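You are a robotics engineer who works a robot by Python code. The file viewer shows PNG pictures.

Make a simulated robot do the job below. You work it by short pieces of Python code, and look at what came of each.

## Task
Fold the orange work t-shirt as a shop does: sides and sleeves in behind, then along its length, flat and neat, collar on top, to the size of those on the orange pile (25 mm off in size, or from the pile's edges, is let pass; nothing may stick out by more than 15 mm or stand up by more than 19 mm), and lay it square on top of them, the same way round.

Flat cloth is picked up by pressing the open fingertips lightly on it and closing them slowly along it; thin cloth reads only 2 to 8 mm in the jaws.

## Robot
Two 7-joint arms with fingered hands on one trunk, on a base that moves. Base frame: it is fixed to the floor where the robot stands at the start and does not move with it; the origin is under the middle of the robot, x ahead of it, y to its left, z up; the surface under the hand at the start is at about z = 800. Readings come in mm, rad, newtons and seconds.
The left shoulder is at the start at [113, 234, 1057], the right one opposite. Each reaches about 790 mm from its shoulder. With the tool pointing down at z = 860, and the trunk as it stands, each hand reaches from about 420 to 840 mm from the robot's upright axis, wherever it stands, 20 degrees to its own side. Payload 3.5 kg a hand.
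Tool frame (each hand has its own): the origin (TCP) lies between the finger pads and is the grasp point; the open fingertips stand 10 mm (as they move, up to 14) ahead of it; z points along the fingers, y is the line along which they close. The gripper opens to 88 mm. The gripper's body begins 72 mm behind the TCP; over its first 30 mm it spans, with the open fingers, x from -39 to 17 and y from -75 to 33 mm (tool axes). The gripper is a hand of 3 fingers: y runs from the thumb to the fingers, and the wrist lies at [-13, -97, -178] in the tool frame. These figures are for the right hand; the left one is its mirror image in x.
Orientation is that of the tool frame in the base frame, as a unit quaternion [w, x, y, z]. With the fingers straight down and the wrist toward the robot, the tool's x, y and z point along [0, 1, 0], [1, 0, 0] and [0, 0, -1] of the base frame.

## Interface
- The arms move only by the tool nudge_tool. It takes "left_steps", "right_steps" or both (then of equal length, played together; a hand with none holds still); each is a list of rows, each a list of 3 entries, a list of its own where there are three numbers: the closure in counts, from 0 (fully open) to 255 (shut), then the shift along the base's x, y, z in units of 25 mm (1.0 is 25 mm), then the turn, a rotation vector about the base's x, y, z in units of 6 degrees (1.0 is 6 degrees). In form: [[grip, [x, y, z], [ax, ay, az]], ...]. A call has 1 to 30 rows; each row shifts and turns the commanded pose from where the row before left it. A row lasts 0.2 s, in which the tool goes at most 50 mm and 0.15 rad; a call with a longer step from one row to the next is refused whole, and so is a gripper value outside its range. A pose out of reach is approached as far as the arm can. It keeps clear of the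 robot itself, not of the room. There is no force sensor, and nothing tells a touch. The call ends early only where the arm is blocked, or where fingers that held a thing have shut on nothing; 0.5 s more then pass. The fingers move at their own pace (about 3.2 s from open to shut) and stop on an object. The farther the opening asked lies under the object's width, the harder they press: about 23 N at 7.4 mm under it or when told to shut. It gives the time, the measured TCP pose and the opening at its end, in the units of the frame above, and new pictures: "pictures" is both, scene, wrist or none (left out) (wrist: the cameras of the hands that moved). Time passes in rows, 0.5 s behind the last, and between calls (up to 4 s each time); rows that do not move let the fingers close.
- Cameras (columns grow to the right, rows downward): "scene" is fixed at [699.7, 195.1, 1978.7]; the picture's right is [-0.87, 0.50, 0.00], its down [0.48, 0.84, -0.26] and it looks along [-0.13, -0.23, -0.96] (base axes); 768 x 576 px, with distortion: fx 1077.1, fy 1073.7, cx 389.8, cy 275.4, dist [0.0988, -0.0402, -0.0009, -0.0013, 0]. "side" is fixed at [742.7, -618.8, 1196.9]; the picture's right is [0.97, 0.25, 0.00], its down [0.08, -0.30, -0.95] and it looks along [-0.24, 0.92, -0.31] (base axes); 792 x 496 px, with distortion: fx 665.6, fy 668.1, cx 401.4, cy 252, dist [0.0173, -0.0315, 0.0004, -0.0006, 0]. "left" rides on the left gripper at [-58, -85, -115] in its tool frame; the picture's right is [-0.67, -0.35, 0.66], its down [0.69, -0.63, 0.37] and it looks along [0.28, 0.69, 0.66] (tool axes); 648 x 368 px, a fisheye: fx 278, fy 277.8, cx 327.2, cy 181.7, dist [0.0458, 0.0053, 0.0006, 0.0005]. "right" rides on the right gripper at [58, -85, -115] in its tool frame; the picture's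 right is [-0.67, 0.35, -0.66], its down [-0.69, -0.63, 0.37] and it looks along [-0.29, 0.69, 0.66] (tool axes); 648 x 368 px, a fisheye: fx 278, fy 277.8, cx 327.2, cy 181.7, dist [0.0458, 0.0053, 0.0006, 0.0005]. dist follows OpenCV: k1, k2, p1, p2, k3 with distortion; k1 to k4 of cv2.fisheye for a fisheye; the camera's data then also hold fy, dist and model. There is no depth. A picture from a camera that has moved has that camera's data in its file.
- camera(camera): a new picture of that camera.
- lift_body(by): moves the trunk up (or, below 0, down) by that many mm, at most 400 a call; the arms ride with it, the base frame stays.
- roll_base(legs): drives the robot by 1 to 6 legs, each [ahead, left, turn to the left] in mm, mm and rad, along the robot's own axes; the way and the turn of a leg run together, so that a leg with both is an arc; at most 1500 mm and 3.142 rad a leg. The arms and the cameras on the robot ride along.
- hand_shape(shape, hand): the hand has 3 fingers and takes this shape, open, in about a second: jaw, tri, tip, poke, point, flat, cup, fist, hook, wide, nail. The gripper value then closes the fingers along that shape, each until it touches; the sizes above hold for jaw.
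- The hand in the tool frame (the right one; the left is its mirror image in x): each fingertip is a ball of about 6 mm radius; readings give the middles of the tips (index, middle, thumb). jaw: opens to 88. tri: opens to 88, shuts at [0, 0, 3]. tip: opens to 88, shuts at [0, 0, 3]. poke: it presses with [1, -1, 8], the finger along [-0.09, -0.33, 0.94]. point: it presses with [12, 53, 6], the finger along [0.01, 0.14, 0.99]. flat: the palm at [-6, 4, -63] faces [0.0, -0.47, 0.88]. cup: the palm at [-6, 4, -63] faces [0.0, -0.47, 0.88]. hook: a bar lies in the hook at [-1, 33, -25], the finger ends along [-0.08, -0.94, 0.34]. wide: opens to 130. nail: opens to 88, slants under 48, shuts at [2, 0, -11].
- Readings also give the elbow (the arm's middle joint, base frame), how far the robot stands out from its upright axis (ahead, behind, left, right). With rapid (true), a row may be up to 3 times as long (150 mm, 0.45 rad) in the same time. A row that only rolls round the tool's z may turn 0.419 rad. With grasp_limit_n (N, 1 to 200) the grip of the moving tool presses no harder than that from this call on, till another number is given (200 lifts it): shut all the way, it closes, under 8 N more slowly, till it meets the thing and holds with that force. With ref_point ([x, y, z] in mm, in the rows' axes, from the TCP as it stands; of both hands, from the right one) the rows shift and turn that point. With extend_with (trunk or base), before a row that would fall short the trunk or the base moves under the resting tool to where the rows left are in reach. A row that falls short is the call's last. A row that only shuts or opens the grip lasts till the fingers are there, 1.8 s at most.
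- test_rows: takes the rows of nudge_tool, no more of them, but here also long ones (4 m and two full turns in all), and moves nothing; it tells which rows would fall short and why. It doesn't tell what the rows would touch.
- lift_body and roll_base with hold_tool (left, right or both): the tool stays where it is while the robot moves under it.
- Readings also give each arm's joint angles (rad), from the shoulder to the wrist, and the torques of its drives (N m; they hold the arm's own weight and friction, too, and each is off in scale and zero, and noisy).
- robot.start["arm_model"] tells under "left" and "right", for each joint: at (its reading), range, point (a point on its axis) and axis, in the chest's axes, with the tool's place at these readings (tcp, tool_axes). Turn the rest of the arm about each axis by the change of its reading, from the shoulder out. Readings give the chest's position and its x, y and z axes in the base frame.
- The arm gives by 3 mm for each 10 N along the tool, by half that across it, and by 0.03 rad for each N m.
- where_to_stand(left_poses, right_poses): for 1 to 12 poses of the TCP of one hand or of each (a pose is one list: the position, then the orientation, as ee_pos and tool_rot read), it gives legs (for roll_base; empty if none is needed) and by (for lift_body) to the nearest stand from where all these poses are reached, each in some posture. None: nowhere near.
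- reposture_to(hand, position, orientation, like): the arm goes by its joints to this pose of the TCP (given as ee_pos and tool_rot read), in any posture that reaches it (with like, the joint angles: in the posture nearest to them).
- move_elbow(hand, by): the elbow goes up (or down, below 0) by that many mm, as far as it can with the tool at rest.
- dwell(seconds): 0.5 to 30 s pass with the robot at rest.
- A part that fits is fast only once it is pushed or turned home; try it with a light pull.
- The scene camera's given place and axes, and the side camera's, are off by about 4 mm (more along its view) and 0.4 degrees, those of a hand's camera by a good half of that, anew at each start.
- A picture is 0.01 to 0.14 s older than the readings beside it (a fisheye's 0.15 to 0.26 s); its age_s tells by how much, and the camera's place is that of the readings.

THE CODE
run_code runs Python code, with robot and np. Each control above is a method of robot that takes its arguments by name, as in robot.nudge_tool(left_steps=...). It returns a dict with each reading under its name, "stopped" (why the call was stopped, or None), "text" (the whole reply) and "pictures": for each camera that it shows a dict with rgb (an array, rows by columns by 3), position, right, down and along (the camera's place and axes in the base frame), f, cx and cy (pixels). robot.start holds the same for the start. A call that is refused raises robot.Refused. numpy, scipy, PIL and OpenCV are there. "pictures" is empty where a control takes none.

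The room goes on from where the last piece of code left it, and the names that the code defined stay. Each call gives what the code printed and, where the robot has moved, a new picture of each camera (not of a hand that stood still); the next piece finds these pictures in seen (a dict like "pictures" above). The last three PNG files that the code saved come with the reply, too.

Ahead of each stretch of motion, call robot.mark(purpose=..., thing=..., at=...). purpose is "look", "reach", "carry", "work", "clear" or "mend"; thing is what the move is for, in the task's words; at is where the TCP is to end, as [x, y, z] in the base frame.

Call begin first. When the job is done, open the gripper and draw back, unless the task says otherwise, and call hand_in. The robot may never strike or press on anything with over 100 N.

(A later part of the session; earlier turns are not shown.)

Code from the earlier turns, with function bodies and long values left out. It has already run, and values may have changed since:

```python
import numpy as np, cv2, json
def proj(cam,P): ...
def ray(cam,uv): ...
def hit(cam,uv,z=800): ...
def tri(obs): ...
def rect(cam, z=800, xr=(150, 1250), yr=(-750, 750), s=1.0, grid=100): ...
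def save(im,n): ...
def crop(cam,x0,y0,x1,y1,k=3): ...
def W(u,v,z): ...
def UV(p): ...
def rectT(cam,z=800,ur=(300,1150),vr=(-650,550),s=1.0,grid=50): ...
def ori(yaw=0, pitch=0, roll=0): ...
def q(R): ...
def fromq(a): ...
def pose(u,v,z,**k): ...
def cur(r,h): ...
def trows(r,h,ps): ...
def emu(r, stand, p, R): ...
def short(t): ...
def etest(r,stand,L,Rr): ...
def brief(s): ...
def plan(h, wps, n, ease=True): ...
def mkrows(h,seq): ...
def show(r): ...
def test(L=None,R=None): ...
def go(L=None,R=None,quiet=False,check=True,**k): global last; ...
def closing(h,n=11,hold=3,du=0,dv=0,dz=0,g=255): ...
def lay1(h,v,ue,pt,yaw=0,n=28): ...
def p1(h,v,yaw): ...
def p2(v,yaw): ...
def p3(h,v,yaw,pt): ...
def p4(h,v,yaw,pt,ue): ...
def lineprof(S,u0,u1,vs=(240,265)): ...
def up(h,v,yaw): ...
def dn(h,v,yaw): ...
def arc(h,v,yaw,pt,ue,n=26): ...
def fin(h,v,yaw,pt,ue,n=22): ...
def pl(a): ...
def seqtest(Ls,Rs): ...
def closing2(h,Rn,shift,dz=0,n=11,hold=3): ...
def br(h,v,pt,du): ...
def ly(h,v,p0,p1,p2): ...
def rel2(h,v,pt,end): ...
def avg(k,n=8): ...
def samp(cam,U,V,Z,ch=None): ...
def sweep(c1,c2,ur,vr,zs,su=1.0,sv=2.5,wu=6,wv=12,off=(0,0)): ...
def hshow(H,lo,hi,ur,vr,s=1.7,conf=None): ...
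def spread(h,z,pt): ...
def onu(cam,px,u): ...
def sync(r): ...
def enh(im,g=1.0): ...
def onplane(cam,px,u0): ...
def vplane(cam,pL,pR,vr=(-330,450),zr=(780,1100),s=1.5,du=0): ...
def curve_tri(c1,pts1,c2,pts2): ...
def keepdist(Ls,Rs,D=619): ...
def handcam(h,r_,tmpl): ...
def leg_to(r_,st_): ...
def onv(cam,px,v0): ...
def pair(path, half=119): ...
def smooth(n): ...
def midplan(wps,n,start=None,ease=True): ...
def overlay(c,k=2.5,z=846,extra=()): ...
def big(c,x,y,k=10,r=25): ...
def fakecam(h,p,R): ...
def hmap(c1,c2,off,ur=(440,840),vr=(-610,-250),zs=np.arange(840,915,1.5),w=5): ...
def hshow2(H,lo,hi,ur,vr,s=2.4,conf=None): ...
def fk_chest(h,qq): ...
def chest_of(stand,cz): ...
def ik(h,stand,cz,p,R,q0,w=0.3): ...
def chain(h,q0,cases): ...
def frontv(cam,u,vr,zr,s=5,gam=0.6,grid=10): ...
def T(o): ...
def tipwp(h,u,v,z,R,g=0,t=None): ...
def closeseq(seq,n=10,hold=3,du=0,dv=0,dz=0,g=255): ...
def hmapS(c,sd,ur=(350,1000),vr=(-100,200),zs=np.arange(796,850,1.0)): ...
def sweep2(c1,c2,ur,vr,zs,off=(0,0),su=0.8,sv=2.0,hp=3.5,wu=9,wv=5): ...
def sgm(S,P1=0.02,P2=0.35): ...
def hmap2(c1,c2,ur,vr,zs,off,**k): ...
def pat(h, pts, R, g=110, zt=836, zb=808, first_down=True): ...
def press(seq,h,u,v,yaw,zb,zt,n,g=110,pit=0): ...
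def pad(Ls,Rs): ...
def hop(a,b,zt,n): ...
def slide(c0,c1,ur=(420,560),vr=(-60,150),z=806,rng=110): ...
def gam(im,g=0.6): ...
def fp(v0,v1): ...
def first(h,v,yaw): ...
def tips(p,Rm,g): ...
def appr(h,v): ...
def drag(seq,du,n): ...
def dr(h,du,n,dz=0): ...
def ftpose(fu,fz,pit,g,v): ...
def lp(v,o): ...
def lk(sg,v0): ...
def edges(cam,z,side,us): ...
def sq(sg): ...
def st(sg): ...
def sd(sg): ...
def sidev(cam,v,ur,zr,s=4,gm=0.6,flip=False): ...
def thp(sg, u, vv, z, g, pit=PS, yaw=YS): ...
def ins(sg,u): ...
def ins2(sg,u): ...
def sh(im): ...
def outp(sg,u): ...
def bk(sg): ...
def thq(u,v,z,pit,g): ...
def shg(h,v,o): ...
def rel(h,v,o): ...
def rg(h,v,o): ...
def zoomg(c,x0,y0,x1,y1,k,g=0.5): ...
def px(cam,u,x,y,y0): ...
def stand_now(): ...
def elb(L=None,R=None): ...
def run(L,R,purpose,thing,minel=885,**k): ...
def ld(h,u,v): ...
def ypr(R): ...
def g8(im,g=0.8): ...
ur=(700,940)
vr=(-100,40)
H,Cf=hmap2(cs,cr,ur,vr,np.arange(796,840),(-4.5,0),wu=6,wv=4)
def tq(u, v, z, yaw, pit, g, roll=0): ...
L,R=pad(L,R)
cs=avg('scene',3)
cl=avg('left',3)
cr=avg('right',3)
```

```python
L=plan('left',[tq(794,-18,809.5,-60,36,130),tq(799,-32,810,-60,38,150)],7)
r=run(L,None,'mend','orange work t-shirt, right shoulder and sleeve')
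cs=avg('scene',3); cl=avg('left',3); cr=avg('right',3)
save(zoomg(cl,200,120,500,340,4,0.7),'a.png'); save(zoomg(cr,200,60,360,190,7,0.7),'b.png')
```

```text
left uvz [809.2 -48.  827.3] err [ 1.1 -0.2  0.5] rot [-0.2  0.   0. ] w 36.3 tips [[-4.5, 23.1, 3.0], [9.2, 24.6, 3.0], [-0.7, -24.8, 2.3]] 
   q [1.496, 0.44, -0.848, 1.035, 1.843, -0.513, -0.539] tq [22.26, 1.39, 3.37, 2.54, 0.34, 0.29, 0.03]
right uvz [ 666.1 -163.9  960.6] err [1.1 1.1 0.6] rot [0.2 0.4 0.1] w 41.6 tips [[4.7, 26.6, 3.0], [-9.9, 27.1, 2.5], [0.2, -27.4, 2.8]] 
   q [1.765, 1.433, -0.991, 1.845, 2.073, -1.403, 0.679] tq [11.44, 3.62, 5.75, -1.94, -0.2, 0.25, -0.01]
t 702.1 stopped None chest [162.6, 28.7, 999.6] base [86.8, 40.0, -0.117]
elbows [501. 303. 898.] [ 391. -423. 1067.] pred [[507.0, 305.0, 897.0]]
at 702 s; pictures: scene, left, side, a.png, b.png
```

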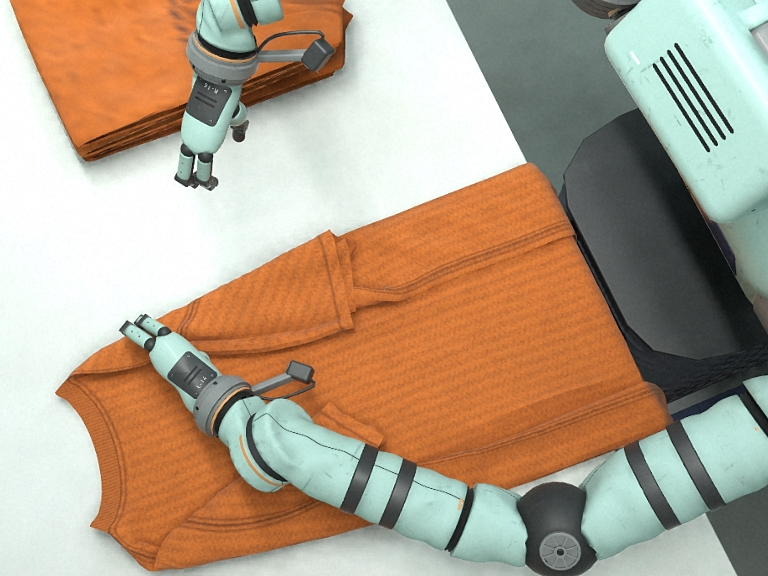

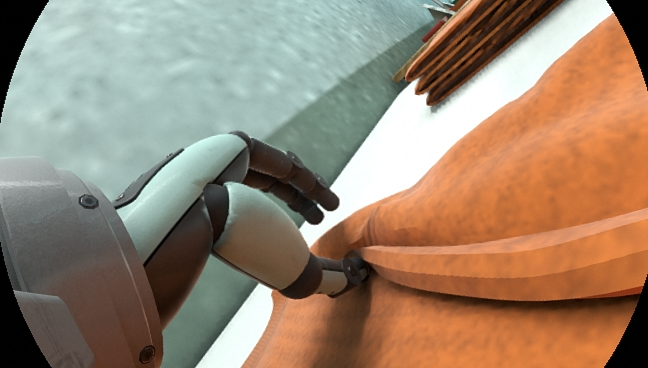

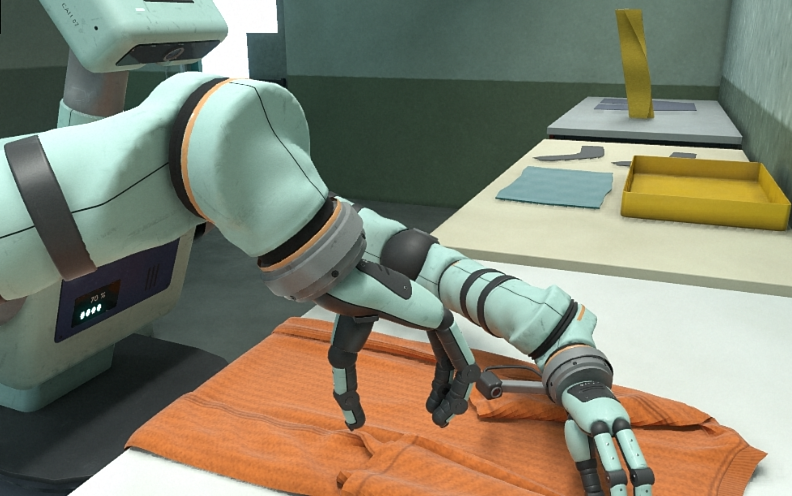

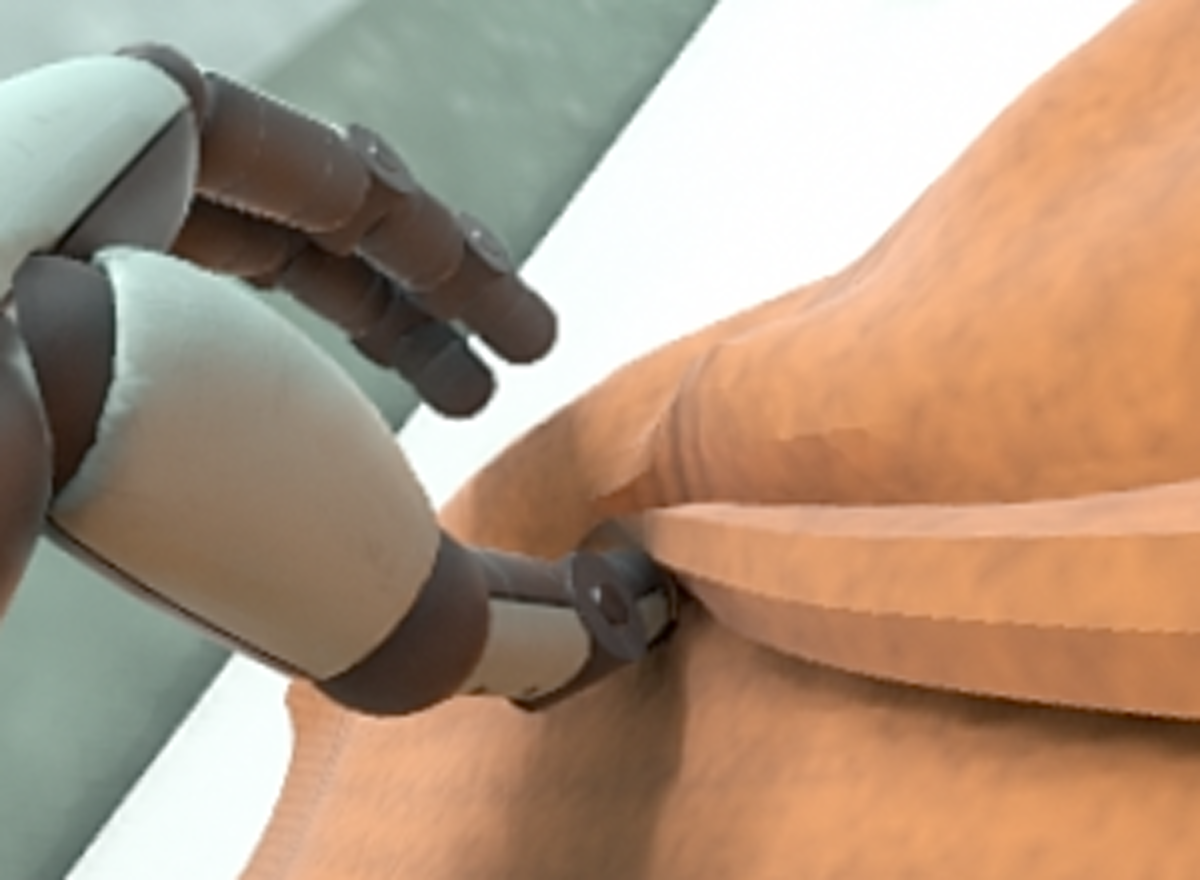

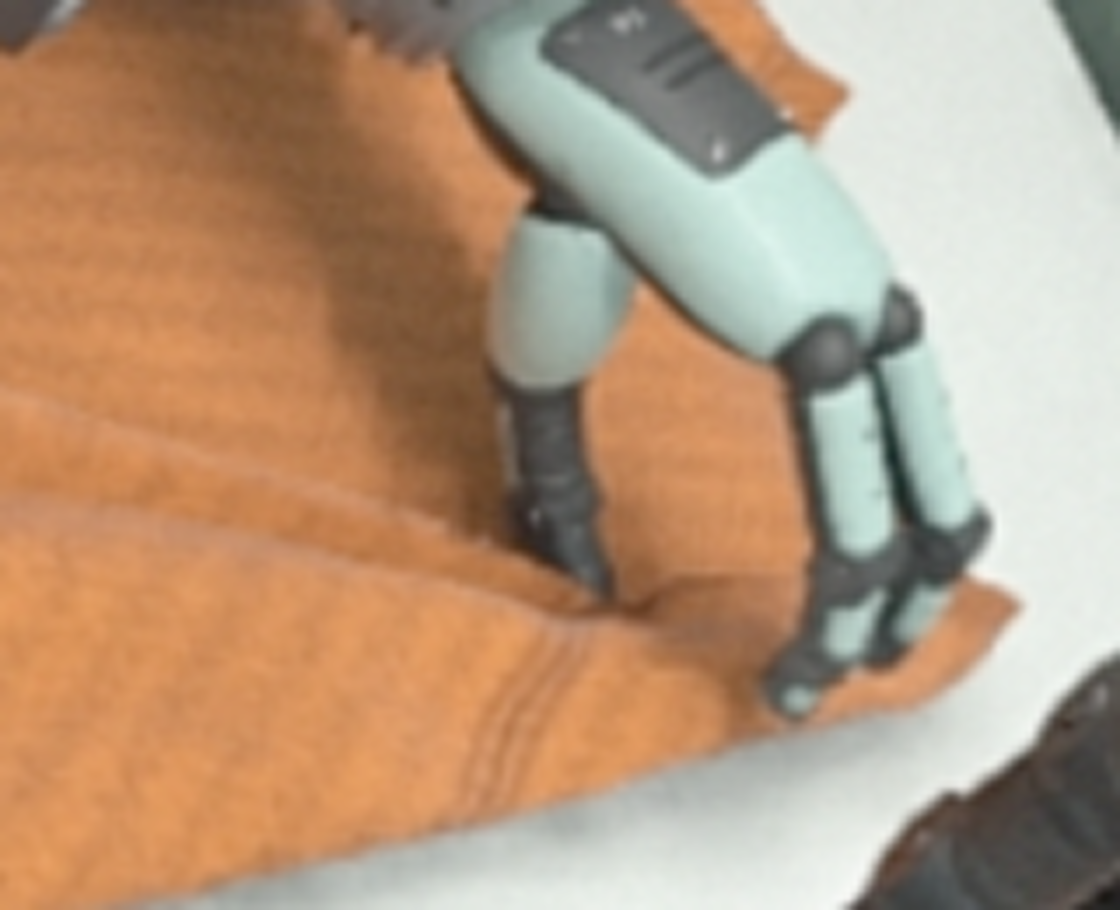

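```python
L=plan('left',[tq(799,-32,810,-62,18,150)+(4,),tq(798,-33,810.5,-62,18,205)+(9,),tq(798,-33,812.5,-62,22,255)+(14,)],14,ease=False)
L+= [L[-1]]*2
r=run(L,None,'mend','orange work t-shirt, right shoulder and sleeve')
cl=avg('left',3); cr=avg('right',3)
save(zoomg(cl,200,120,500,340,4,0.7),'a.png'); save(zoomg(cr,200,60,360,190,7,0.7),'b.png')
```

```text
left uvz [802.4 -39.9 818.3] err [ 0.9 -0.5  0.7] rot [ 0.1 -0.1  0.1] w 6.7 tips [[-5.7, 9.9, 3.1], [8.9, 7.3, 2.1], [-2.6, -6.2, 1.1]] 
   q [1.66, 0.449, -1.014, 0.937, 1.876, -0.761, -0.297] tq [23.55, 1.92, 3.06, 1.69, 0.25, 0.35, 0.12]
right uvz [ 666.3 -164.1  960.5] err [1.3 0.9 0.5] rot [0.2 0.4 0.1] w 41.6 tips [[4.7, 26.6, 3.0], [-9.9, 27.1, 2.5], [0.2, -27.4, 2.8]] 
   q [1.763, 1.433, -0.993, 1.843, 2.072, -1.401, 0.677] tq [11.58, 3.68, 5.77, -2.0, -0.16, 0.27, 0.04]
t 706.3 stopped None chest [162.4, 28.7, 1000.2] base [86.8, 40.0, -0.117]
elbows [514. 288. 944.] [ 391. -423. 1067.] pred [[519.0, 290.0, 938.0]]
at 706 s; pictures: scene, left, side, a.png, b.png
```

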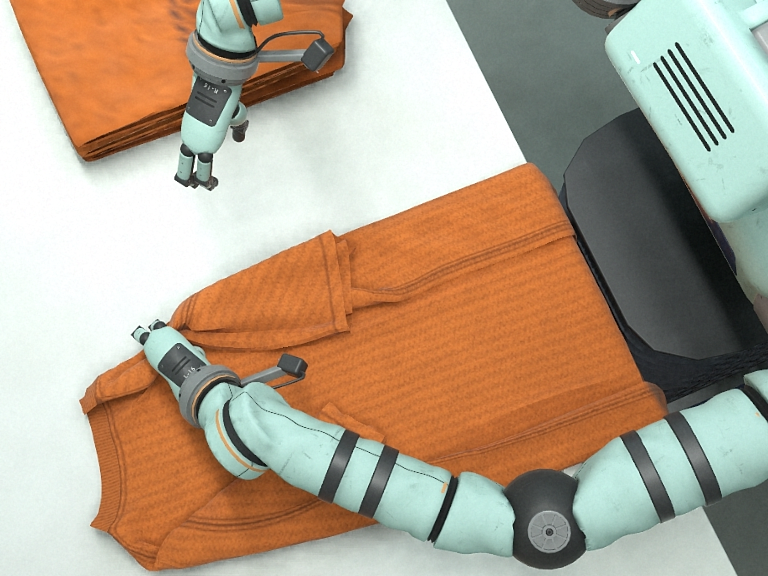

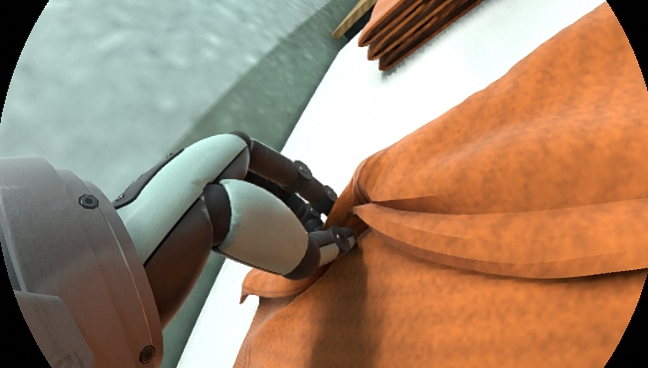

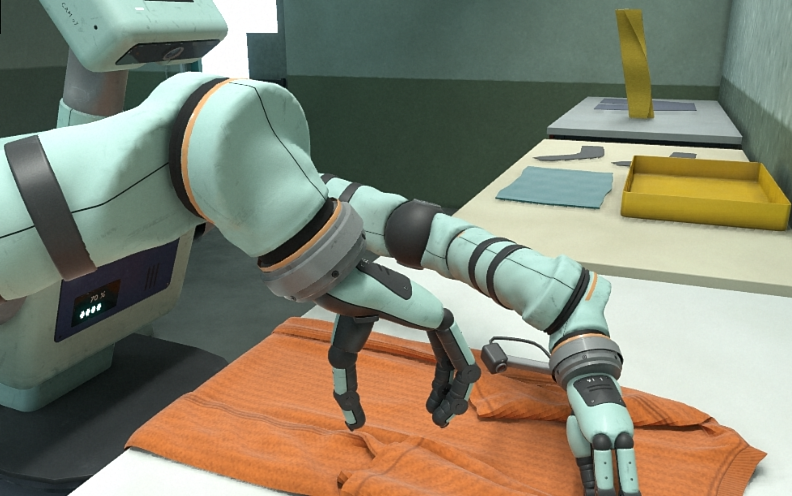

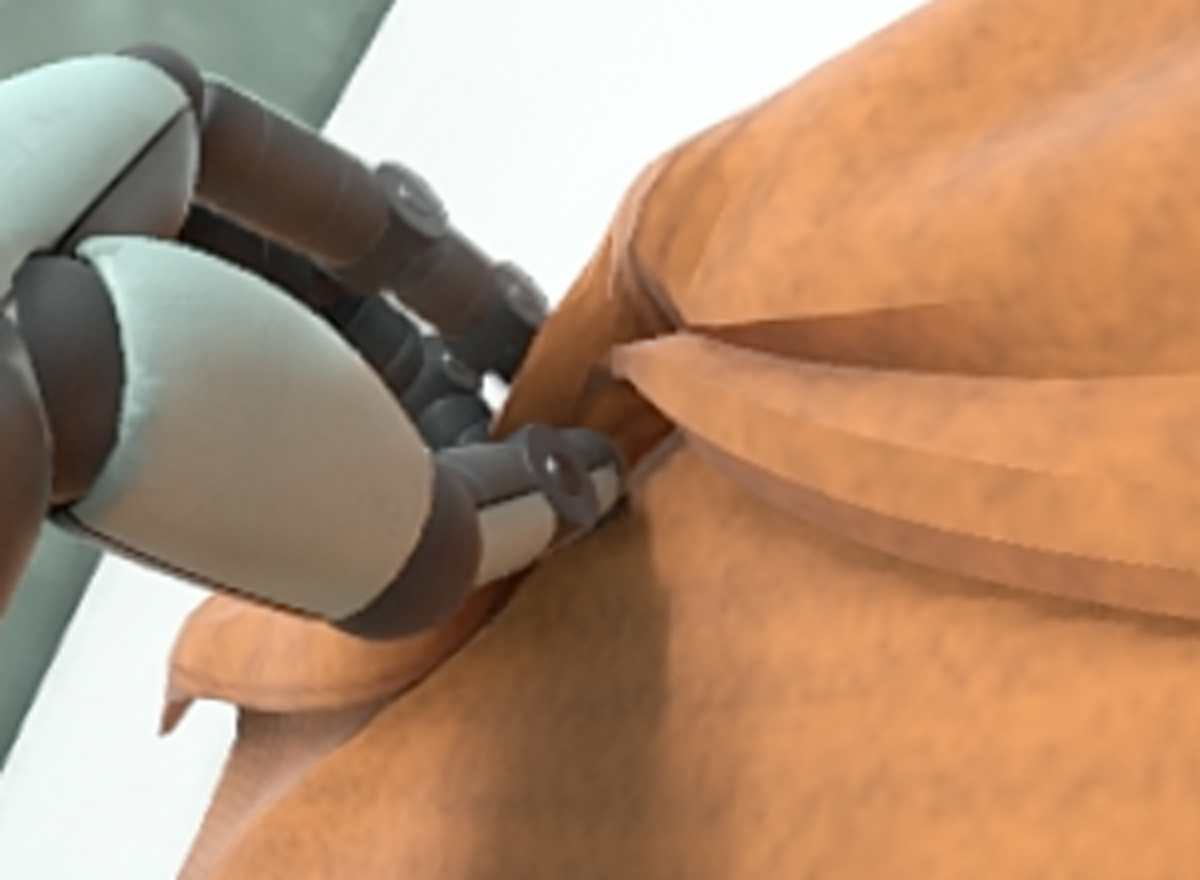

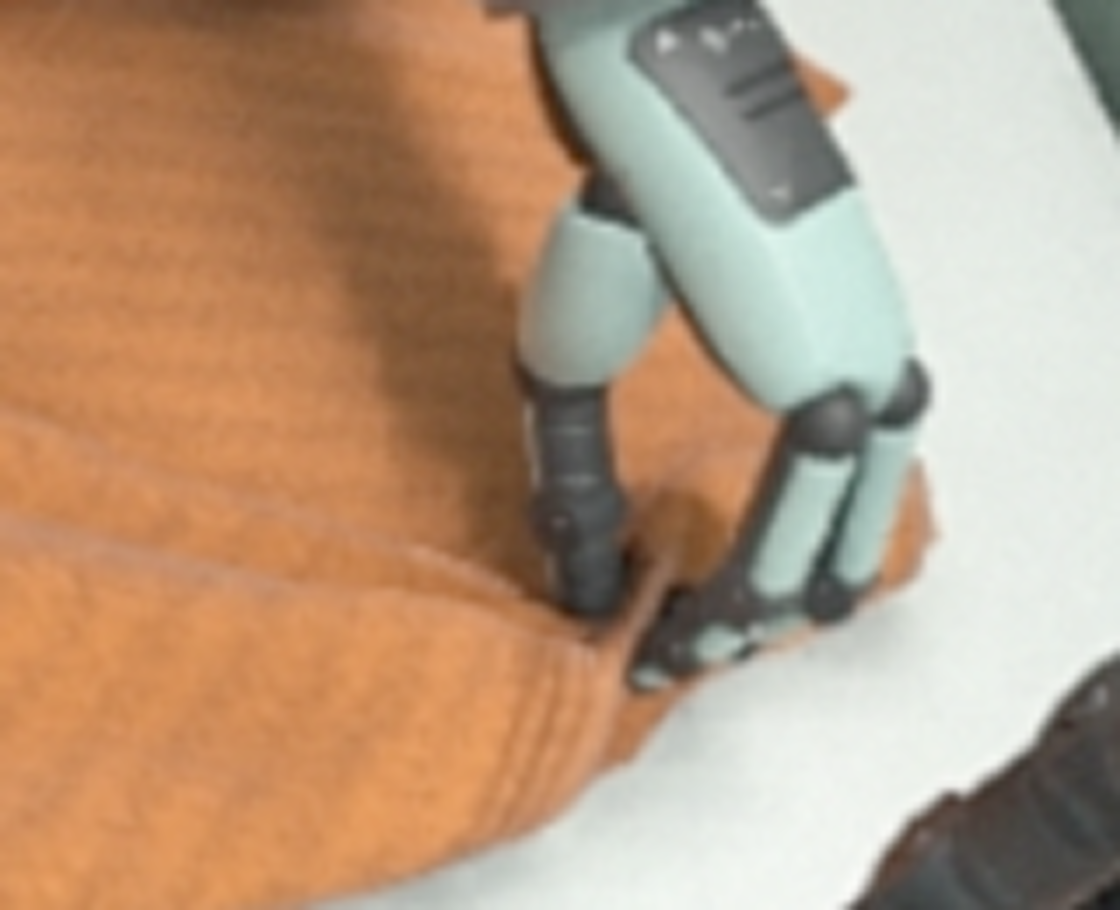

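```python
L=plan('left',[tq(812,-42,838,-60,24,255),tq(838,-70,862,-55,28,255)],8)
r=run(L,None,'work','orange work t-shirt, right side fold at the shoulder')
cs=avg('scene',3); cl=avg('left',3); cr=avg('right',3)
save(rectT(cs,808,(520,1000),(-200,280),2,50),'a.png'); save(zoomg(cr,80,20,400,240,4,0.7),'b.png'); save(zoomg(cl,160,100,648,368,2.5,0.7),'c.png')
```

```text
left uvz [842.9 -76.2 868.5] err [ 1.1 -0.7  0.7] rot [ 0.  -0.4  0.2] w 6.0 tips [[-4.1, 9.6, 2.6], [7.8, 6.7, 1.7], [-2.4, -6.0, 1.2]] 
   q [1.782, 0.297, -0.963, 0.668, 1.836, -0.661, -0.323] tq [23.97, 2.66, 2.44, 1.92, 0.3, 0.44, 0.11]
right uvz [ 666.3 -164.1  960.6] err [1.3 0.9 0.6] rot [0.2 0.4 0.1] w 41.6 tips [[4.7, 26.6, 3.0], [-9.9, 27.1, 2.5], [0.2, -27.4, 2.8]] 
   q [1.763, 1.433, -0.993, 1.845, 2.072, -1.403, 0.679] tq [10.96, 4.22, 5.6, -2.36, -0.21, 0.25, 0.05]
t 709.0 stopped None chest [162.4, 28.4, 1000.1] base [86.9, 40.0, -0.117]
elbows [514. 234. 970.] [ 391. -423. 1067.] pred [[520.0, 235.0, 968.0]]
at 710 s; pictures: scene, left, side, a.png, b.png, c.png
```

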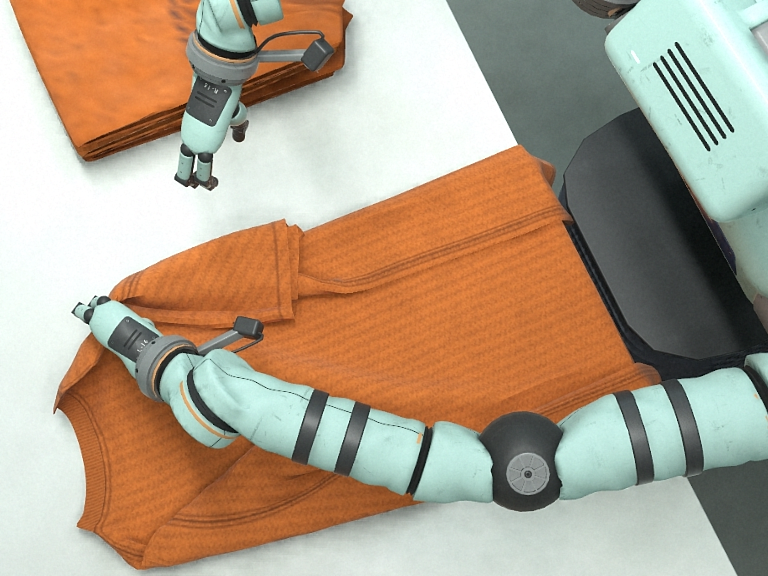

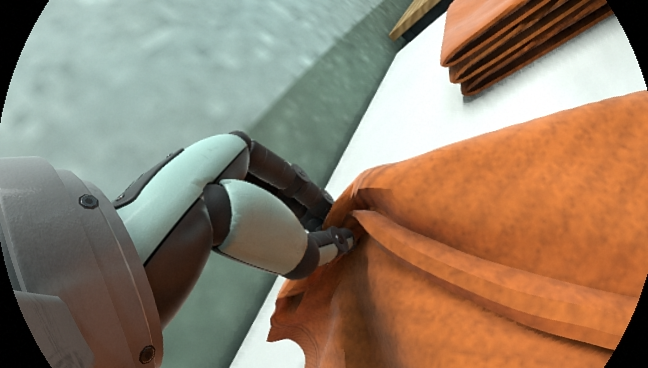

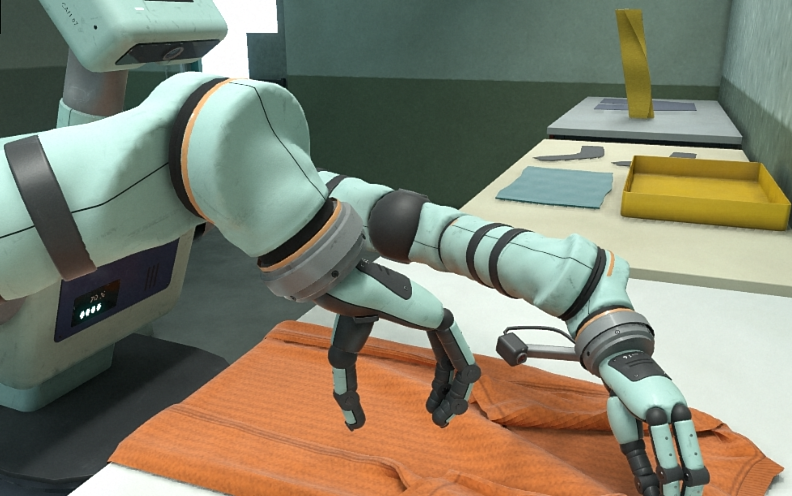

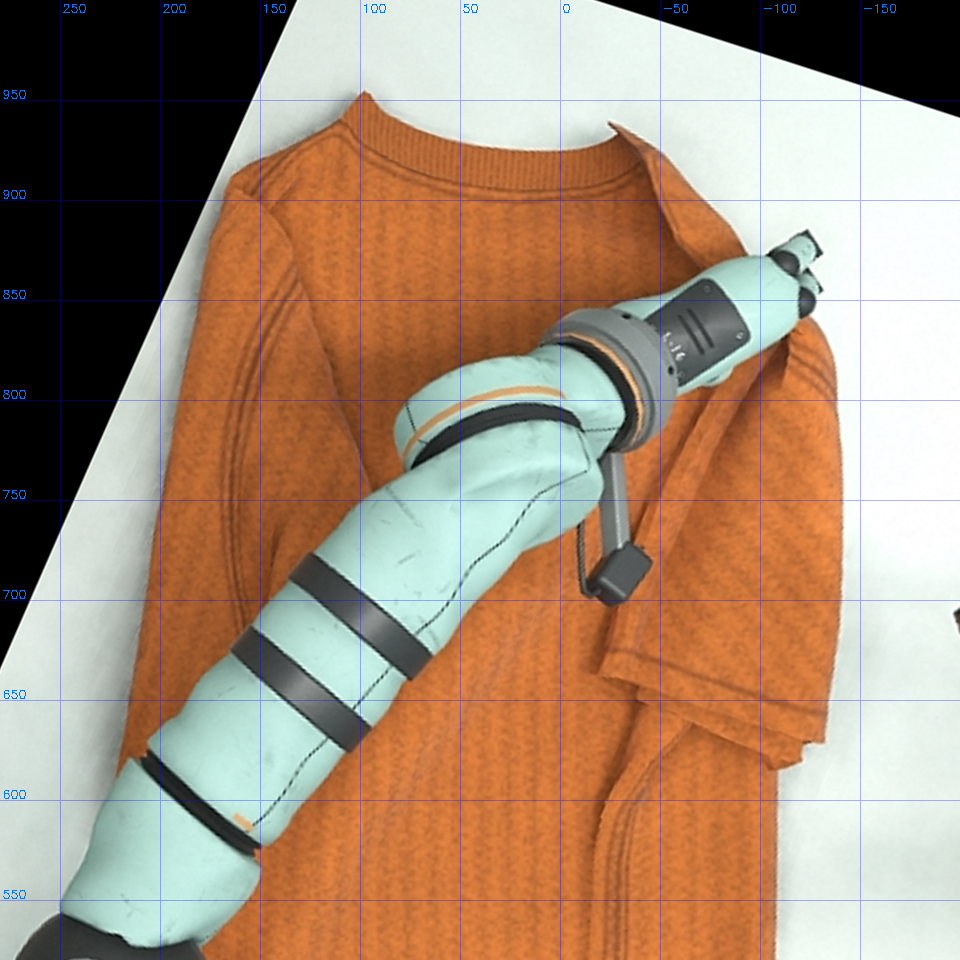

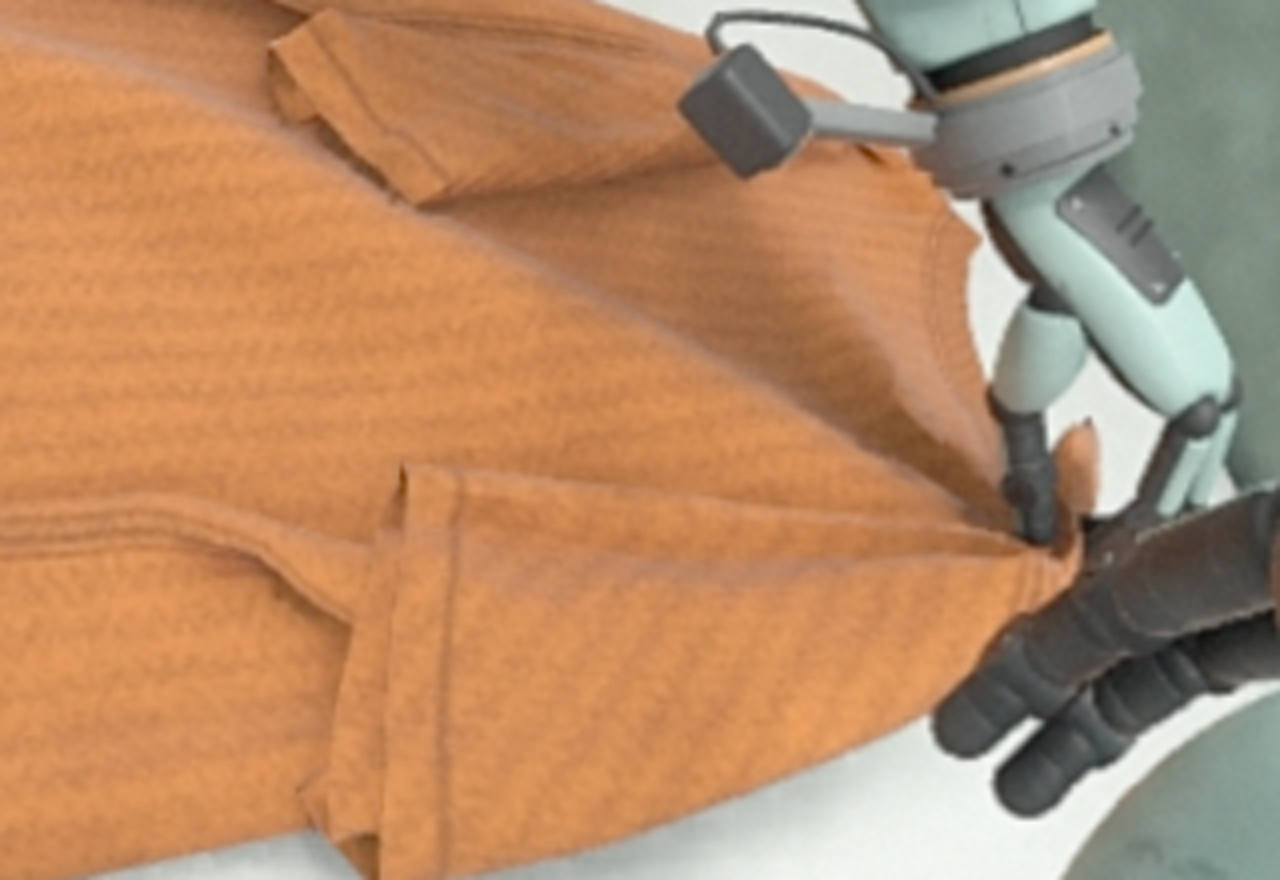

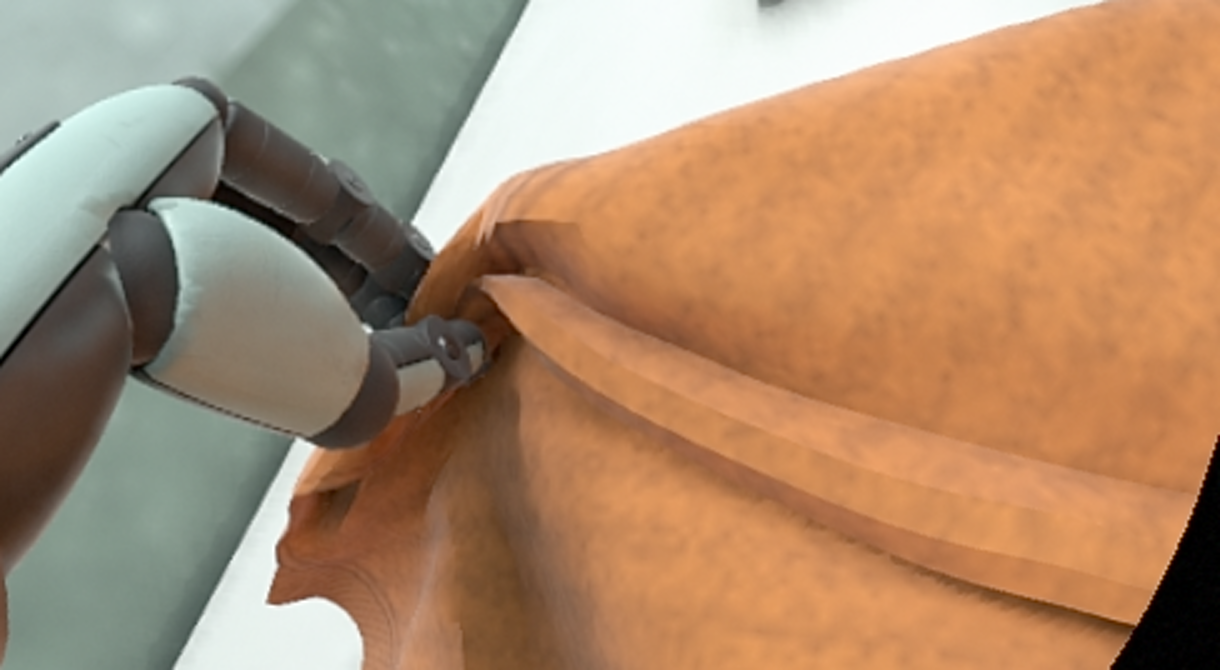

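```python
L=plan('left',[tq(840,-78,835,-55,28,255),tq(840,-82,814,-55,30,255)],6)
L1=plan('left',[tq(840,-78,835,-55,28,255)+(3,),tq(840,-82,814,-55,30,255)+(6,),tq(840,-82,814,-55,32,160)+(13,),tq(836,-74,822,-55,32,140)+(15,),tq(815,0,890,-58,20,110)+(21,),(770,170,925,ori(-72,5,12),90,28)],28,ease=False)
print(brief(test(L1,None)),elb(L1,None))
r=run(L1,None,'mend','orange work t-shirt, right shoulder')
cs=avg('scene',4); cl=avg('left',3); cr=avg('right',3)
save(rectT(cs,808,(280,1000),(-300,380),1.5,50),'a.png')
```

```text
every row is in reach |  {'left': ([511.0, 211.0, 940.0], [487.0, 431.0, 1019.0], [1.73, 0.99, -0.96, 1.34, 2.12, -1.3, -0.25])}
left uvz [769.  171.5 926.2] err [-1.   1.5  1.2] rot [-0.5 -0.4 -0.1] w 55.9 tips [[-4.9, 34.4, 3.1], [10.2, 34.8, 3.0], [-0.2, -35.3, 2.4]] 
   q [1.773, 1.019, -1.037, 1.337, 2.162, -1.25, -0.288] tq [21.13, 2.29, 3.63, 0.3, 0.23, 0.32, 0.12]
right uvz [ 666.1 -163.1  960.8] err [1.1 1.9 0.8] rot [0.2 0.3 0.1] w 41.6 tips [[4.7, 26.6, 3.0], [-9.9, 27.1, 2.5], [0.2, -27.4, 2.8]] 
   q [1.763, 1.433, -0.993, 1.843, 2.072, -1.401, 0.677] tq [11.86, 3.41, 5.45, -2.48, -0.21, 0.18, 0.08]
t 716.1 stopped None chest [162.1, 29.8, 1000.1] base [86.8, 40.0, -0.117]
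elbows [ 477.  434. 1031.] [ 391. -423. 1067.] pred [[487.0, 431.0, 1019.0]]
at 716 s; pictures: scene, left, side, a.png
```

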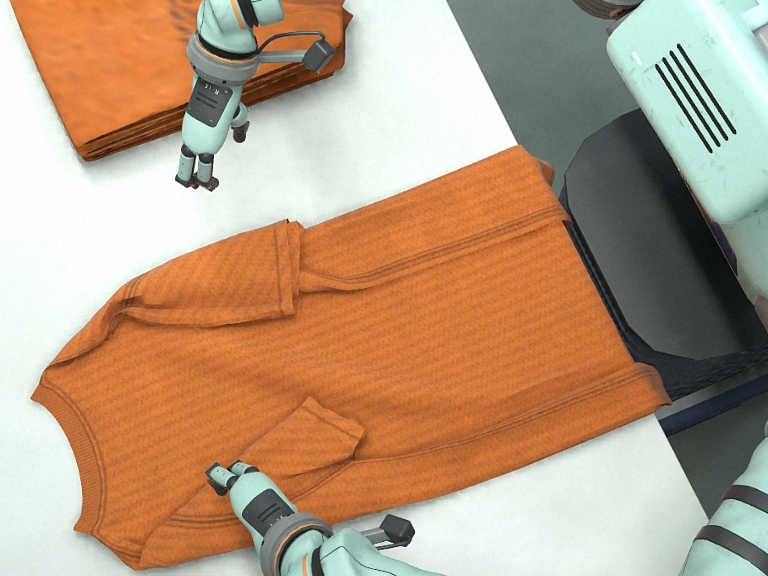

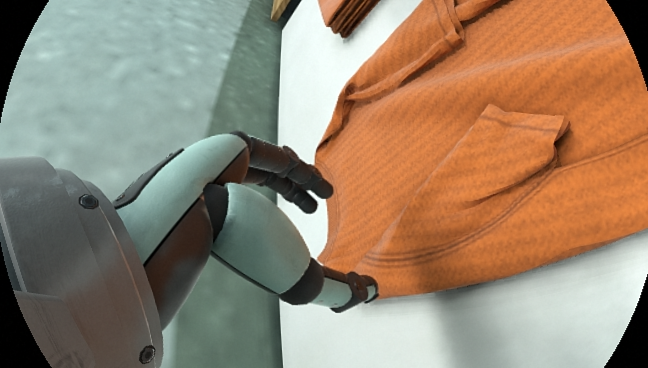

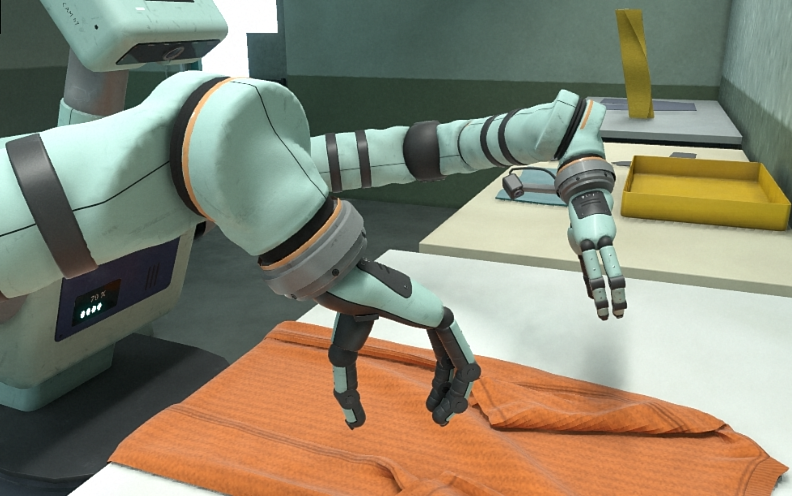

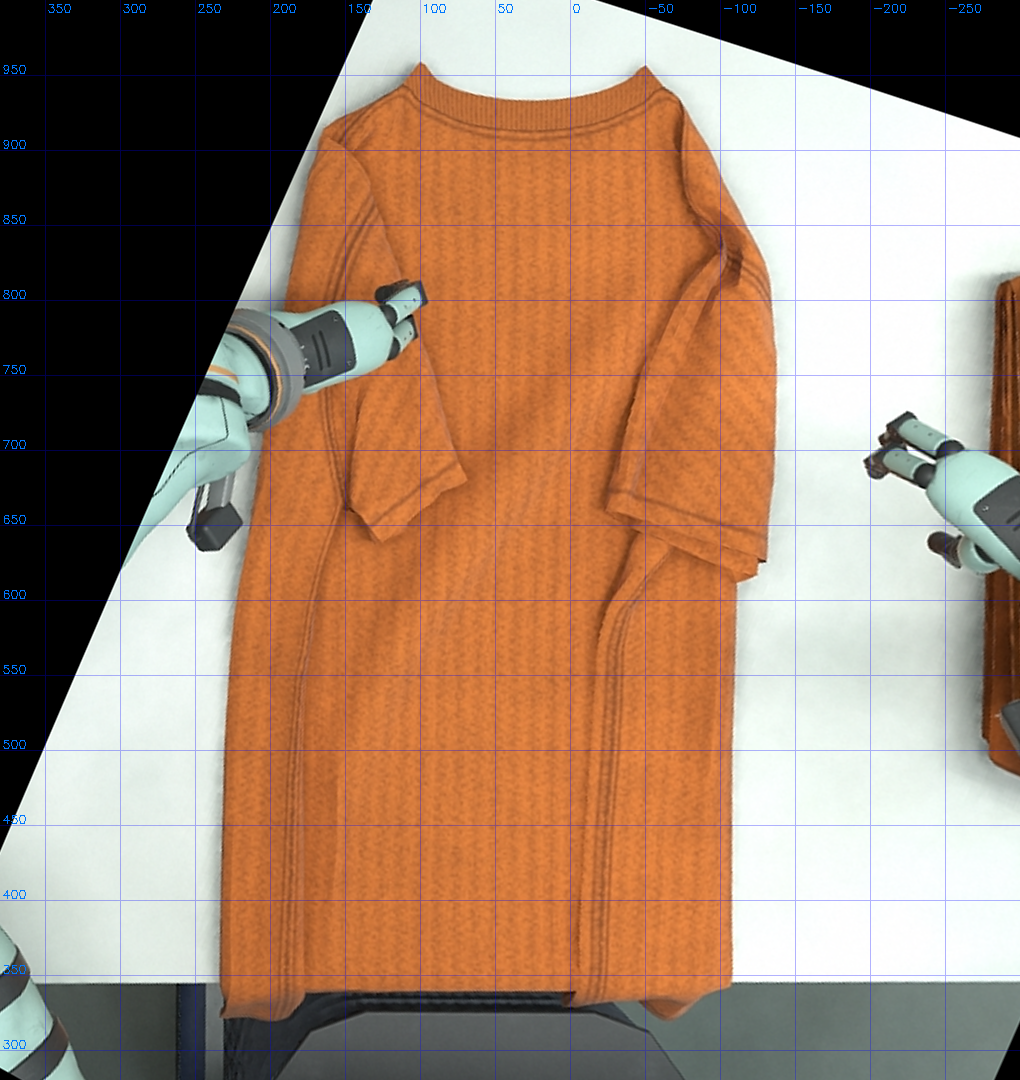

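```python
def fq(h,u,v,z,yaw,pit,roll,g):
    # pose with the midpoint of the two finger tips at (u,v) and the lower tip's centre at height z
    Rm=ori(yaw,pit,roll); yf=50-44*min(g,240)/255; sx=1 if h=='right' else -1
    t1=Rm.apply([5*sx,yf,3.3]); t2=Rm.apply([-9*sx,yf,3.3]); m=(t1+t2)/2; m[2]=min(t1[2],t2[2])
    p=UV(W(u,v,z)-m); return (p[0],p[1],p[2],Rm,g)
for yw,rl,pt in ((70,15,-20),(70,20,-18),(60,15,-18),(78,22,-18)):
    KL=[fq('left',802,86,850,-yw,pt,rl,70),fq('left',802,84,809.5,-yw,pt,rl,70),fq('left',815,170,809.5,-yw,pt,rl,70),fq('left',838,262,809.5,-yw,pt,rl,100)]
    KR=[fq('right',795,-48,865,yw,pt,-rl,70),fq('right',802,-52,809.5,yw,pt,-rl,70),fq('right',815,-128,809.5,yw,pt,-rl,70),fq('right',838,-205,809.5,yw,pt,-rl,100)]
    L=plan('left',KL,30);R=plan('right',KR,30)
    print(yw,rl,pt,brief(test(L,R)),elb(L,R))
    print(tips(R[-1][0],R[-1][1],100),tips(L[-1][0],L[-1][1],100))
```

```text
70 15 -20 every row is in reach |  {'left': ([507.0, 387.0, 1011.0], [507.0, 387.0, 1011.0], [1.78, 0.84, -1.22, 0.84, 2.08, -1.48, -0.55]), 'right': ([499.0, -307.0, 995.0], [501.0, -301.0, 995.0], [1.7, 0.85, -1.01, 0.78, 1.99, -1.59, -0.61])}
[array([ 836., -204.,  811.]), array([ 815., -262.,  834.])] [array([836., 261., 811.]), array([815., 319., 834.])]
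70 20 -18 every row is in reach |  {'left': ([497.0, 412.0, 1008.0], [497.0, 412.0, 1008.0], [1.74, 0.92, -1.21, 1.0, 1.99, -1.36, -0.54]), 'right': ([489.0, -327.0, 989.0], [489.0, -326.0, 989.0], [1.64, 0.93, -0.99, 0.95, 1.93, -1.47, -0.61])}
[array([ 836., -204.,  811.]), array([ 814., -263.,  833.])] [array([836., 261., 811.]), array([814., 320., 833.])]
60 15 -18 every row is in reach |  {'left': ([502.0, 400.0, 1014.0], [502.0, 400.0, 1014.0], [1.78, 0.89, -1.26, 0.94, 2.02, -1.4, -0.33]), 'right': ([495.0, -316.0, 995.0], [495.0, -316.0, 995.0], [1.68, 0.9, -1.04, 0.9, 1.94, -1.51, -0.39])}
[array([ 836., -204.,  811.]), array([ 805., -258.,  832.])] [array([836., 261., 811.]), array([805., 315., 832.])]
78 22 -18 every row is in reach |  {'left': ([496.0, 414.0, 1002.0], [496.0, 414.0, 1002.0], [1.71, 0.92, -1.15, 0.98, 2.02, -1.37, -0.73]), 'right': ([487.0, -329.0, 984.0], [489.0, -326.0, 984.0], [1.62, 0.92, -0.95, 0.93, 1.96, -1.48, -0.8])}
[array([ 836., -205.,  812.]), array([ 823., -266.,  833.])] [array([836., 262., 812.]), array([823., 323., 833.])]
at 716 s; pictures: scene, side
```

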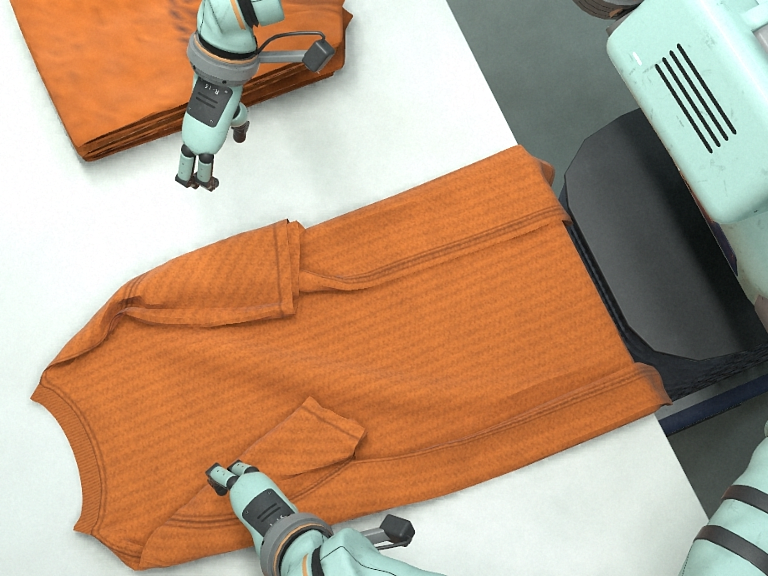

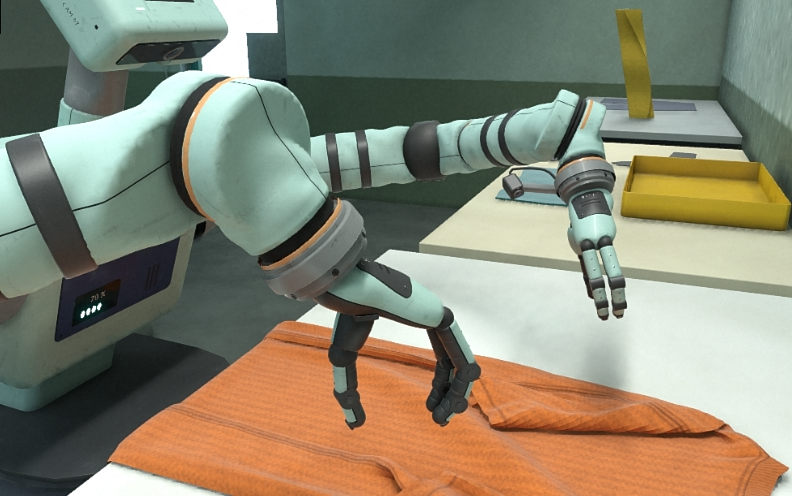

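```python
yw,rl,pt=70,15,-20
L=plan('left',[fq('left',798,90,862,-yw,pt+4,rl,70),fq('left',802,84,809.5,-yw,pt,rl,70)],12)
R=plan('right',[fq('right',785,-55,875,yw-6,pt+4,-rl,70),fq('right',802,-54,809.5,yw,pt,-rl,70)],12)
r=run(L,R,'reach','orange work t-shirt, both sleeves',quiet=True)
L=plan('left',[fq('left',815,170,809.5,-yw,pt,rl,70)],10)
R=plan('right',[fq('right',815,-128,809.5,yw,pt,-rl,70)],10)
r=run(L,R,'work','orange work t-shirt, open both side flaps to refold them')
cs=avg('scene',4)
save(rectT(cs,808,(280,1000),(-300,380),1.5,50),'a.png')
```

```text
elbows [ 516.  317. 1021.] [ 508. -267. 1002.] pred [[524.0, 317.0, 1021.0], [512.0, -270.0, 998.0]]
left uvz [801.  202.2 827.2] err [0.5 0.5 0.5] rot [-0.4 -0.2  0. ] w 62.3 tips [[-5.4, 36.9, 2.9], [9.4, 37.6, 3.3], [0.1, -38.2, 2.7]] 
   q [1.831, 0.794, -1.265, 1.038, 2.012, -1.445, -0.288] tq [22.94, 2.63, 3.31, 0.2, 0.07, 0.08, 0.09]
right uvz [ 801.2 -158.4  827.4] err [0.7 1.3 0.7] rot [0.  0.2 0.1] w 64.4 tips [[5.6, 37.9, 2.9], [-9.0, 38.0, 3.5], [-1.0, -39.0, 3.0]] 
   q [1.717, 0.848, -1.058, 1.038, 1.955, -1.574, -0.337] tq [16.86, 5.58, 4.5, -0.84, -0.2, -0.02, -0.03]
t 722.0 stopped None chest [163.2, 29.7, 999.5] base [86.8, 40.0, -0.117]
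elbows [ 506.  370. 1019.] [ 496. -300.  998.] pred [[513.0, 369.0, 1015.0], [501.0, -302.0, 996.0]]
at 722 s; pictures: scene, right, left, side, a.png
```

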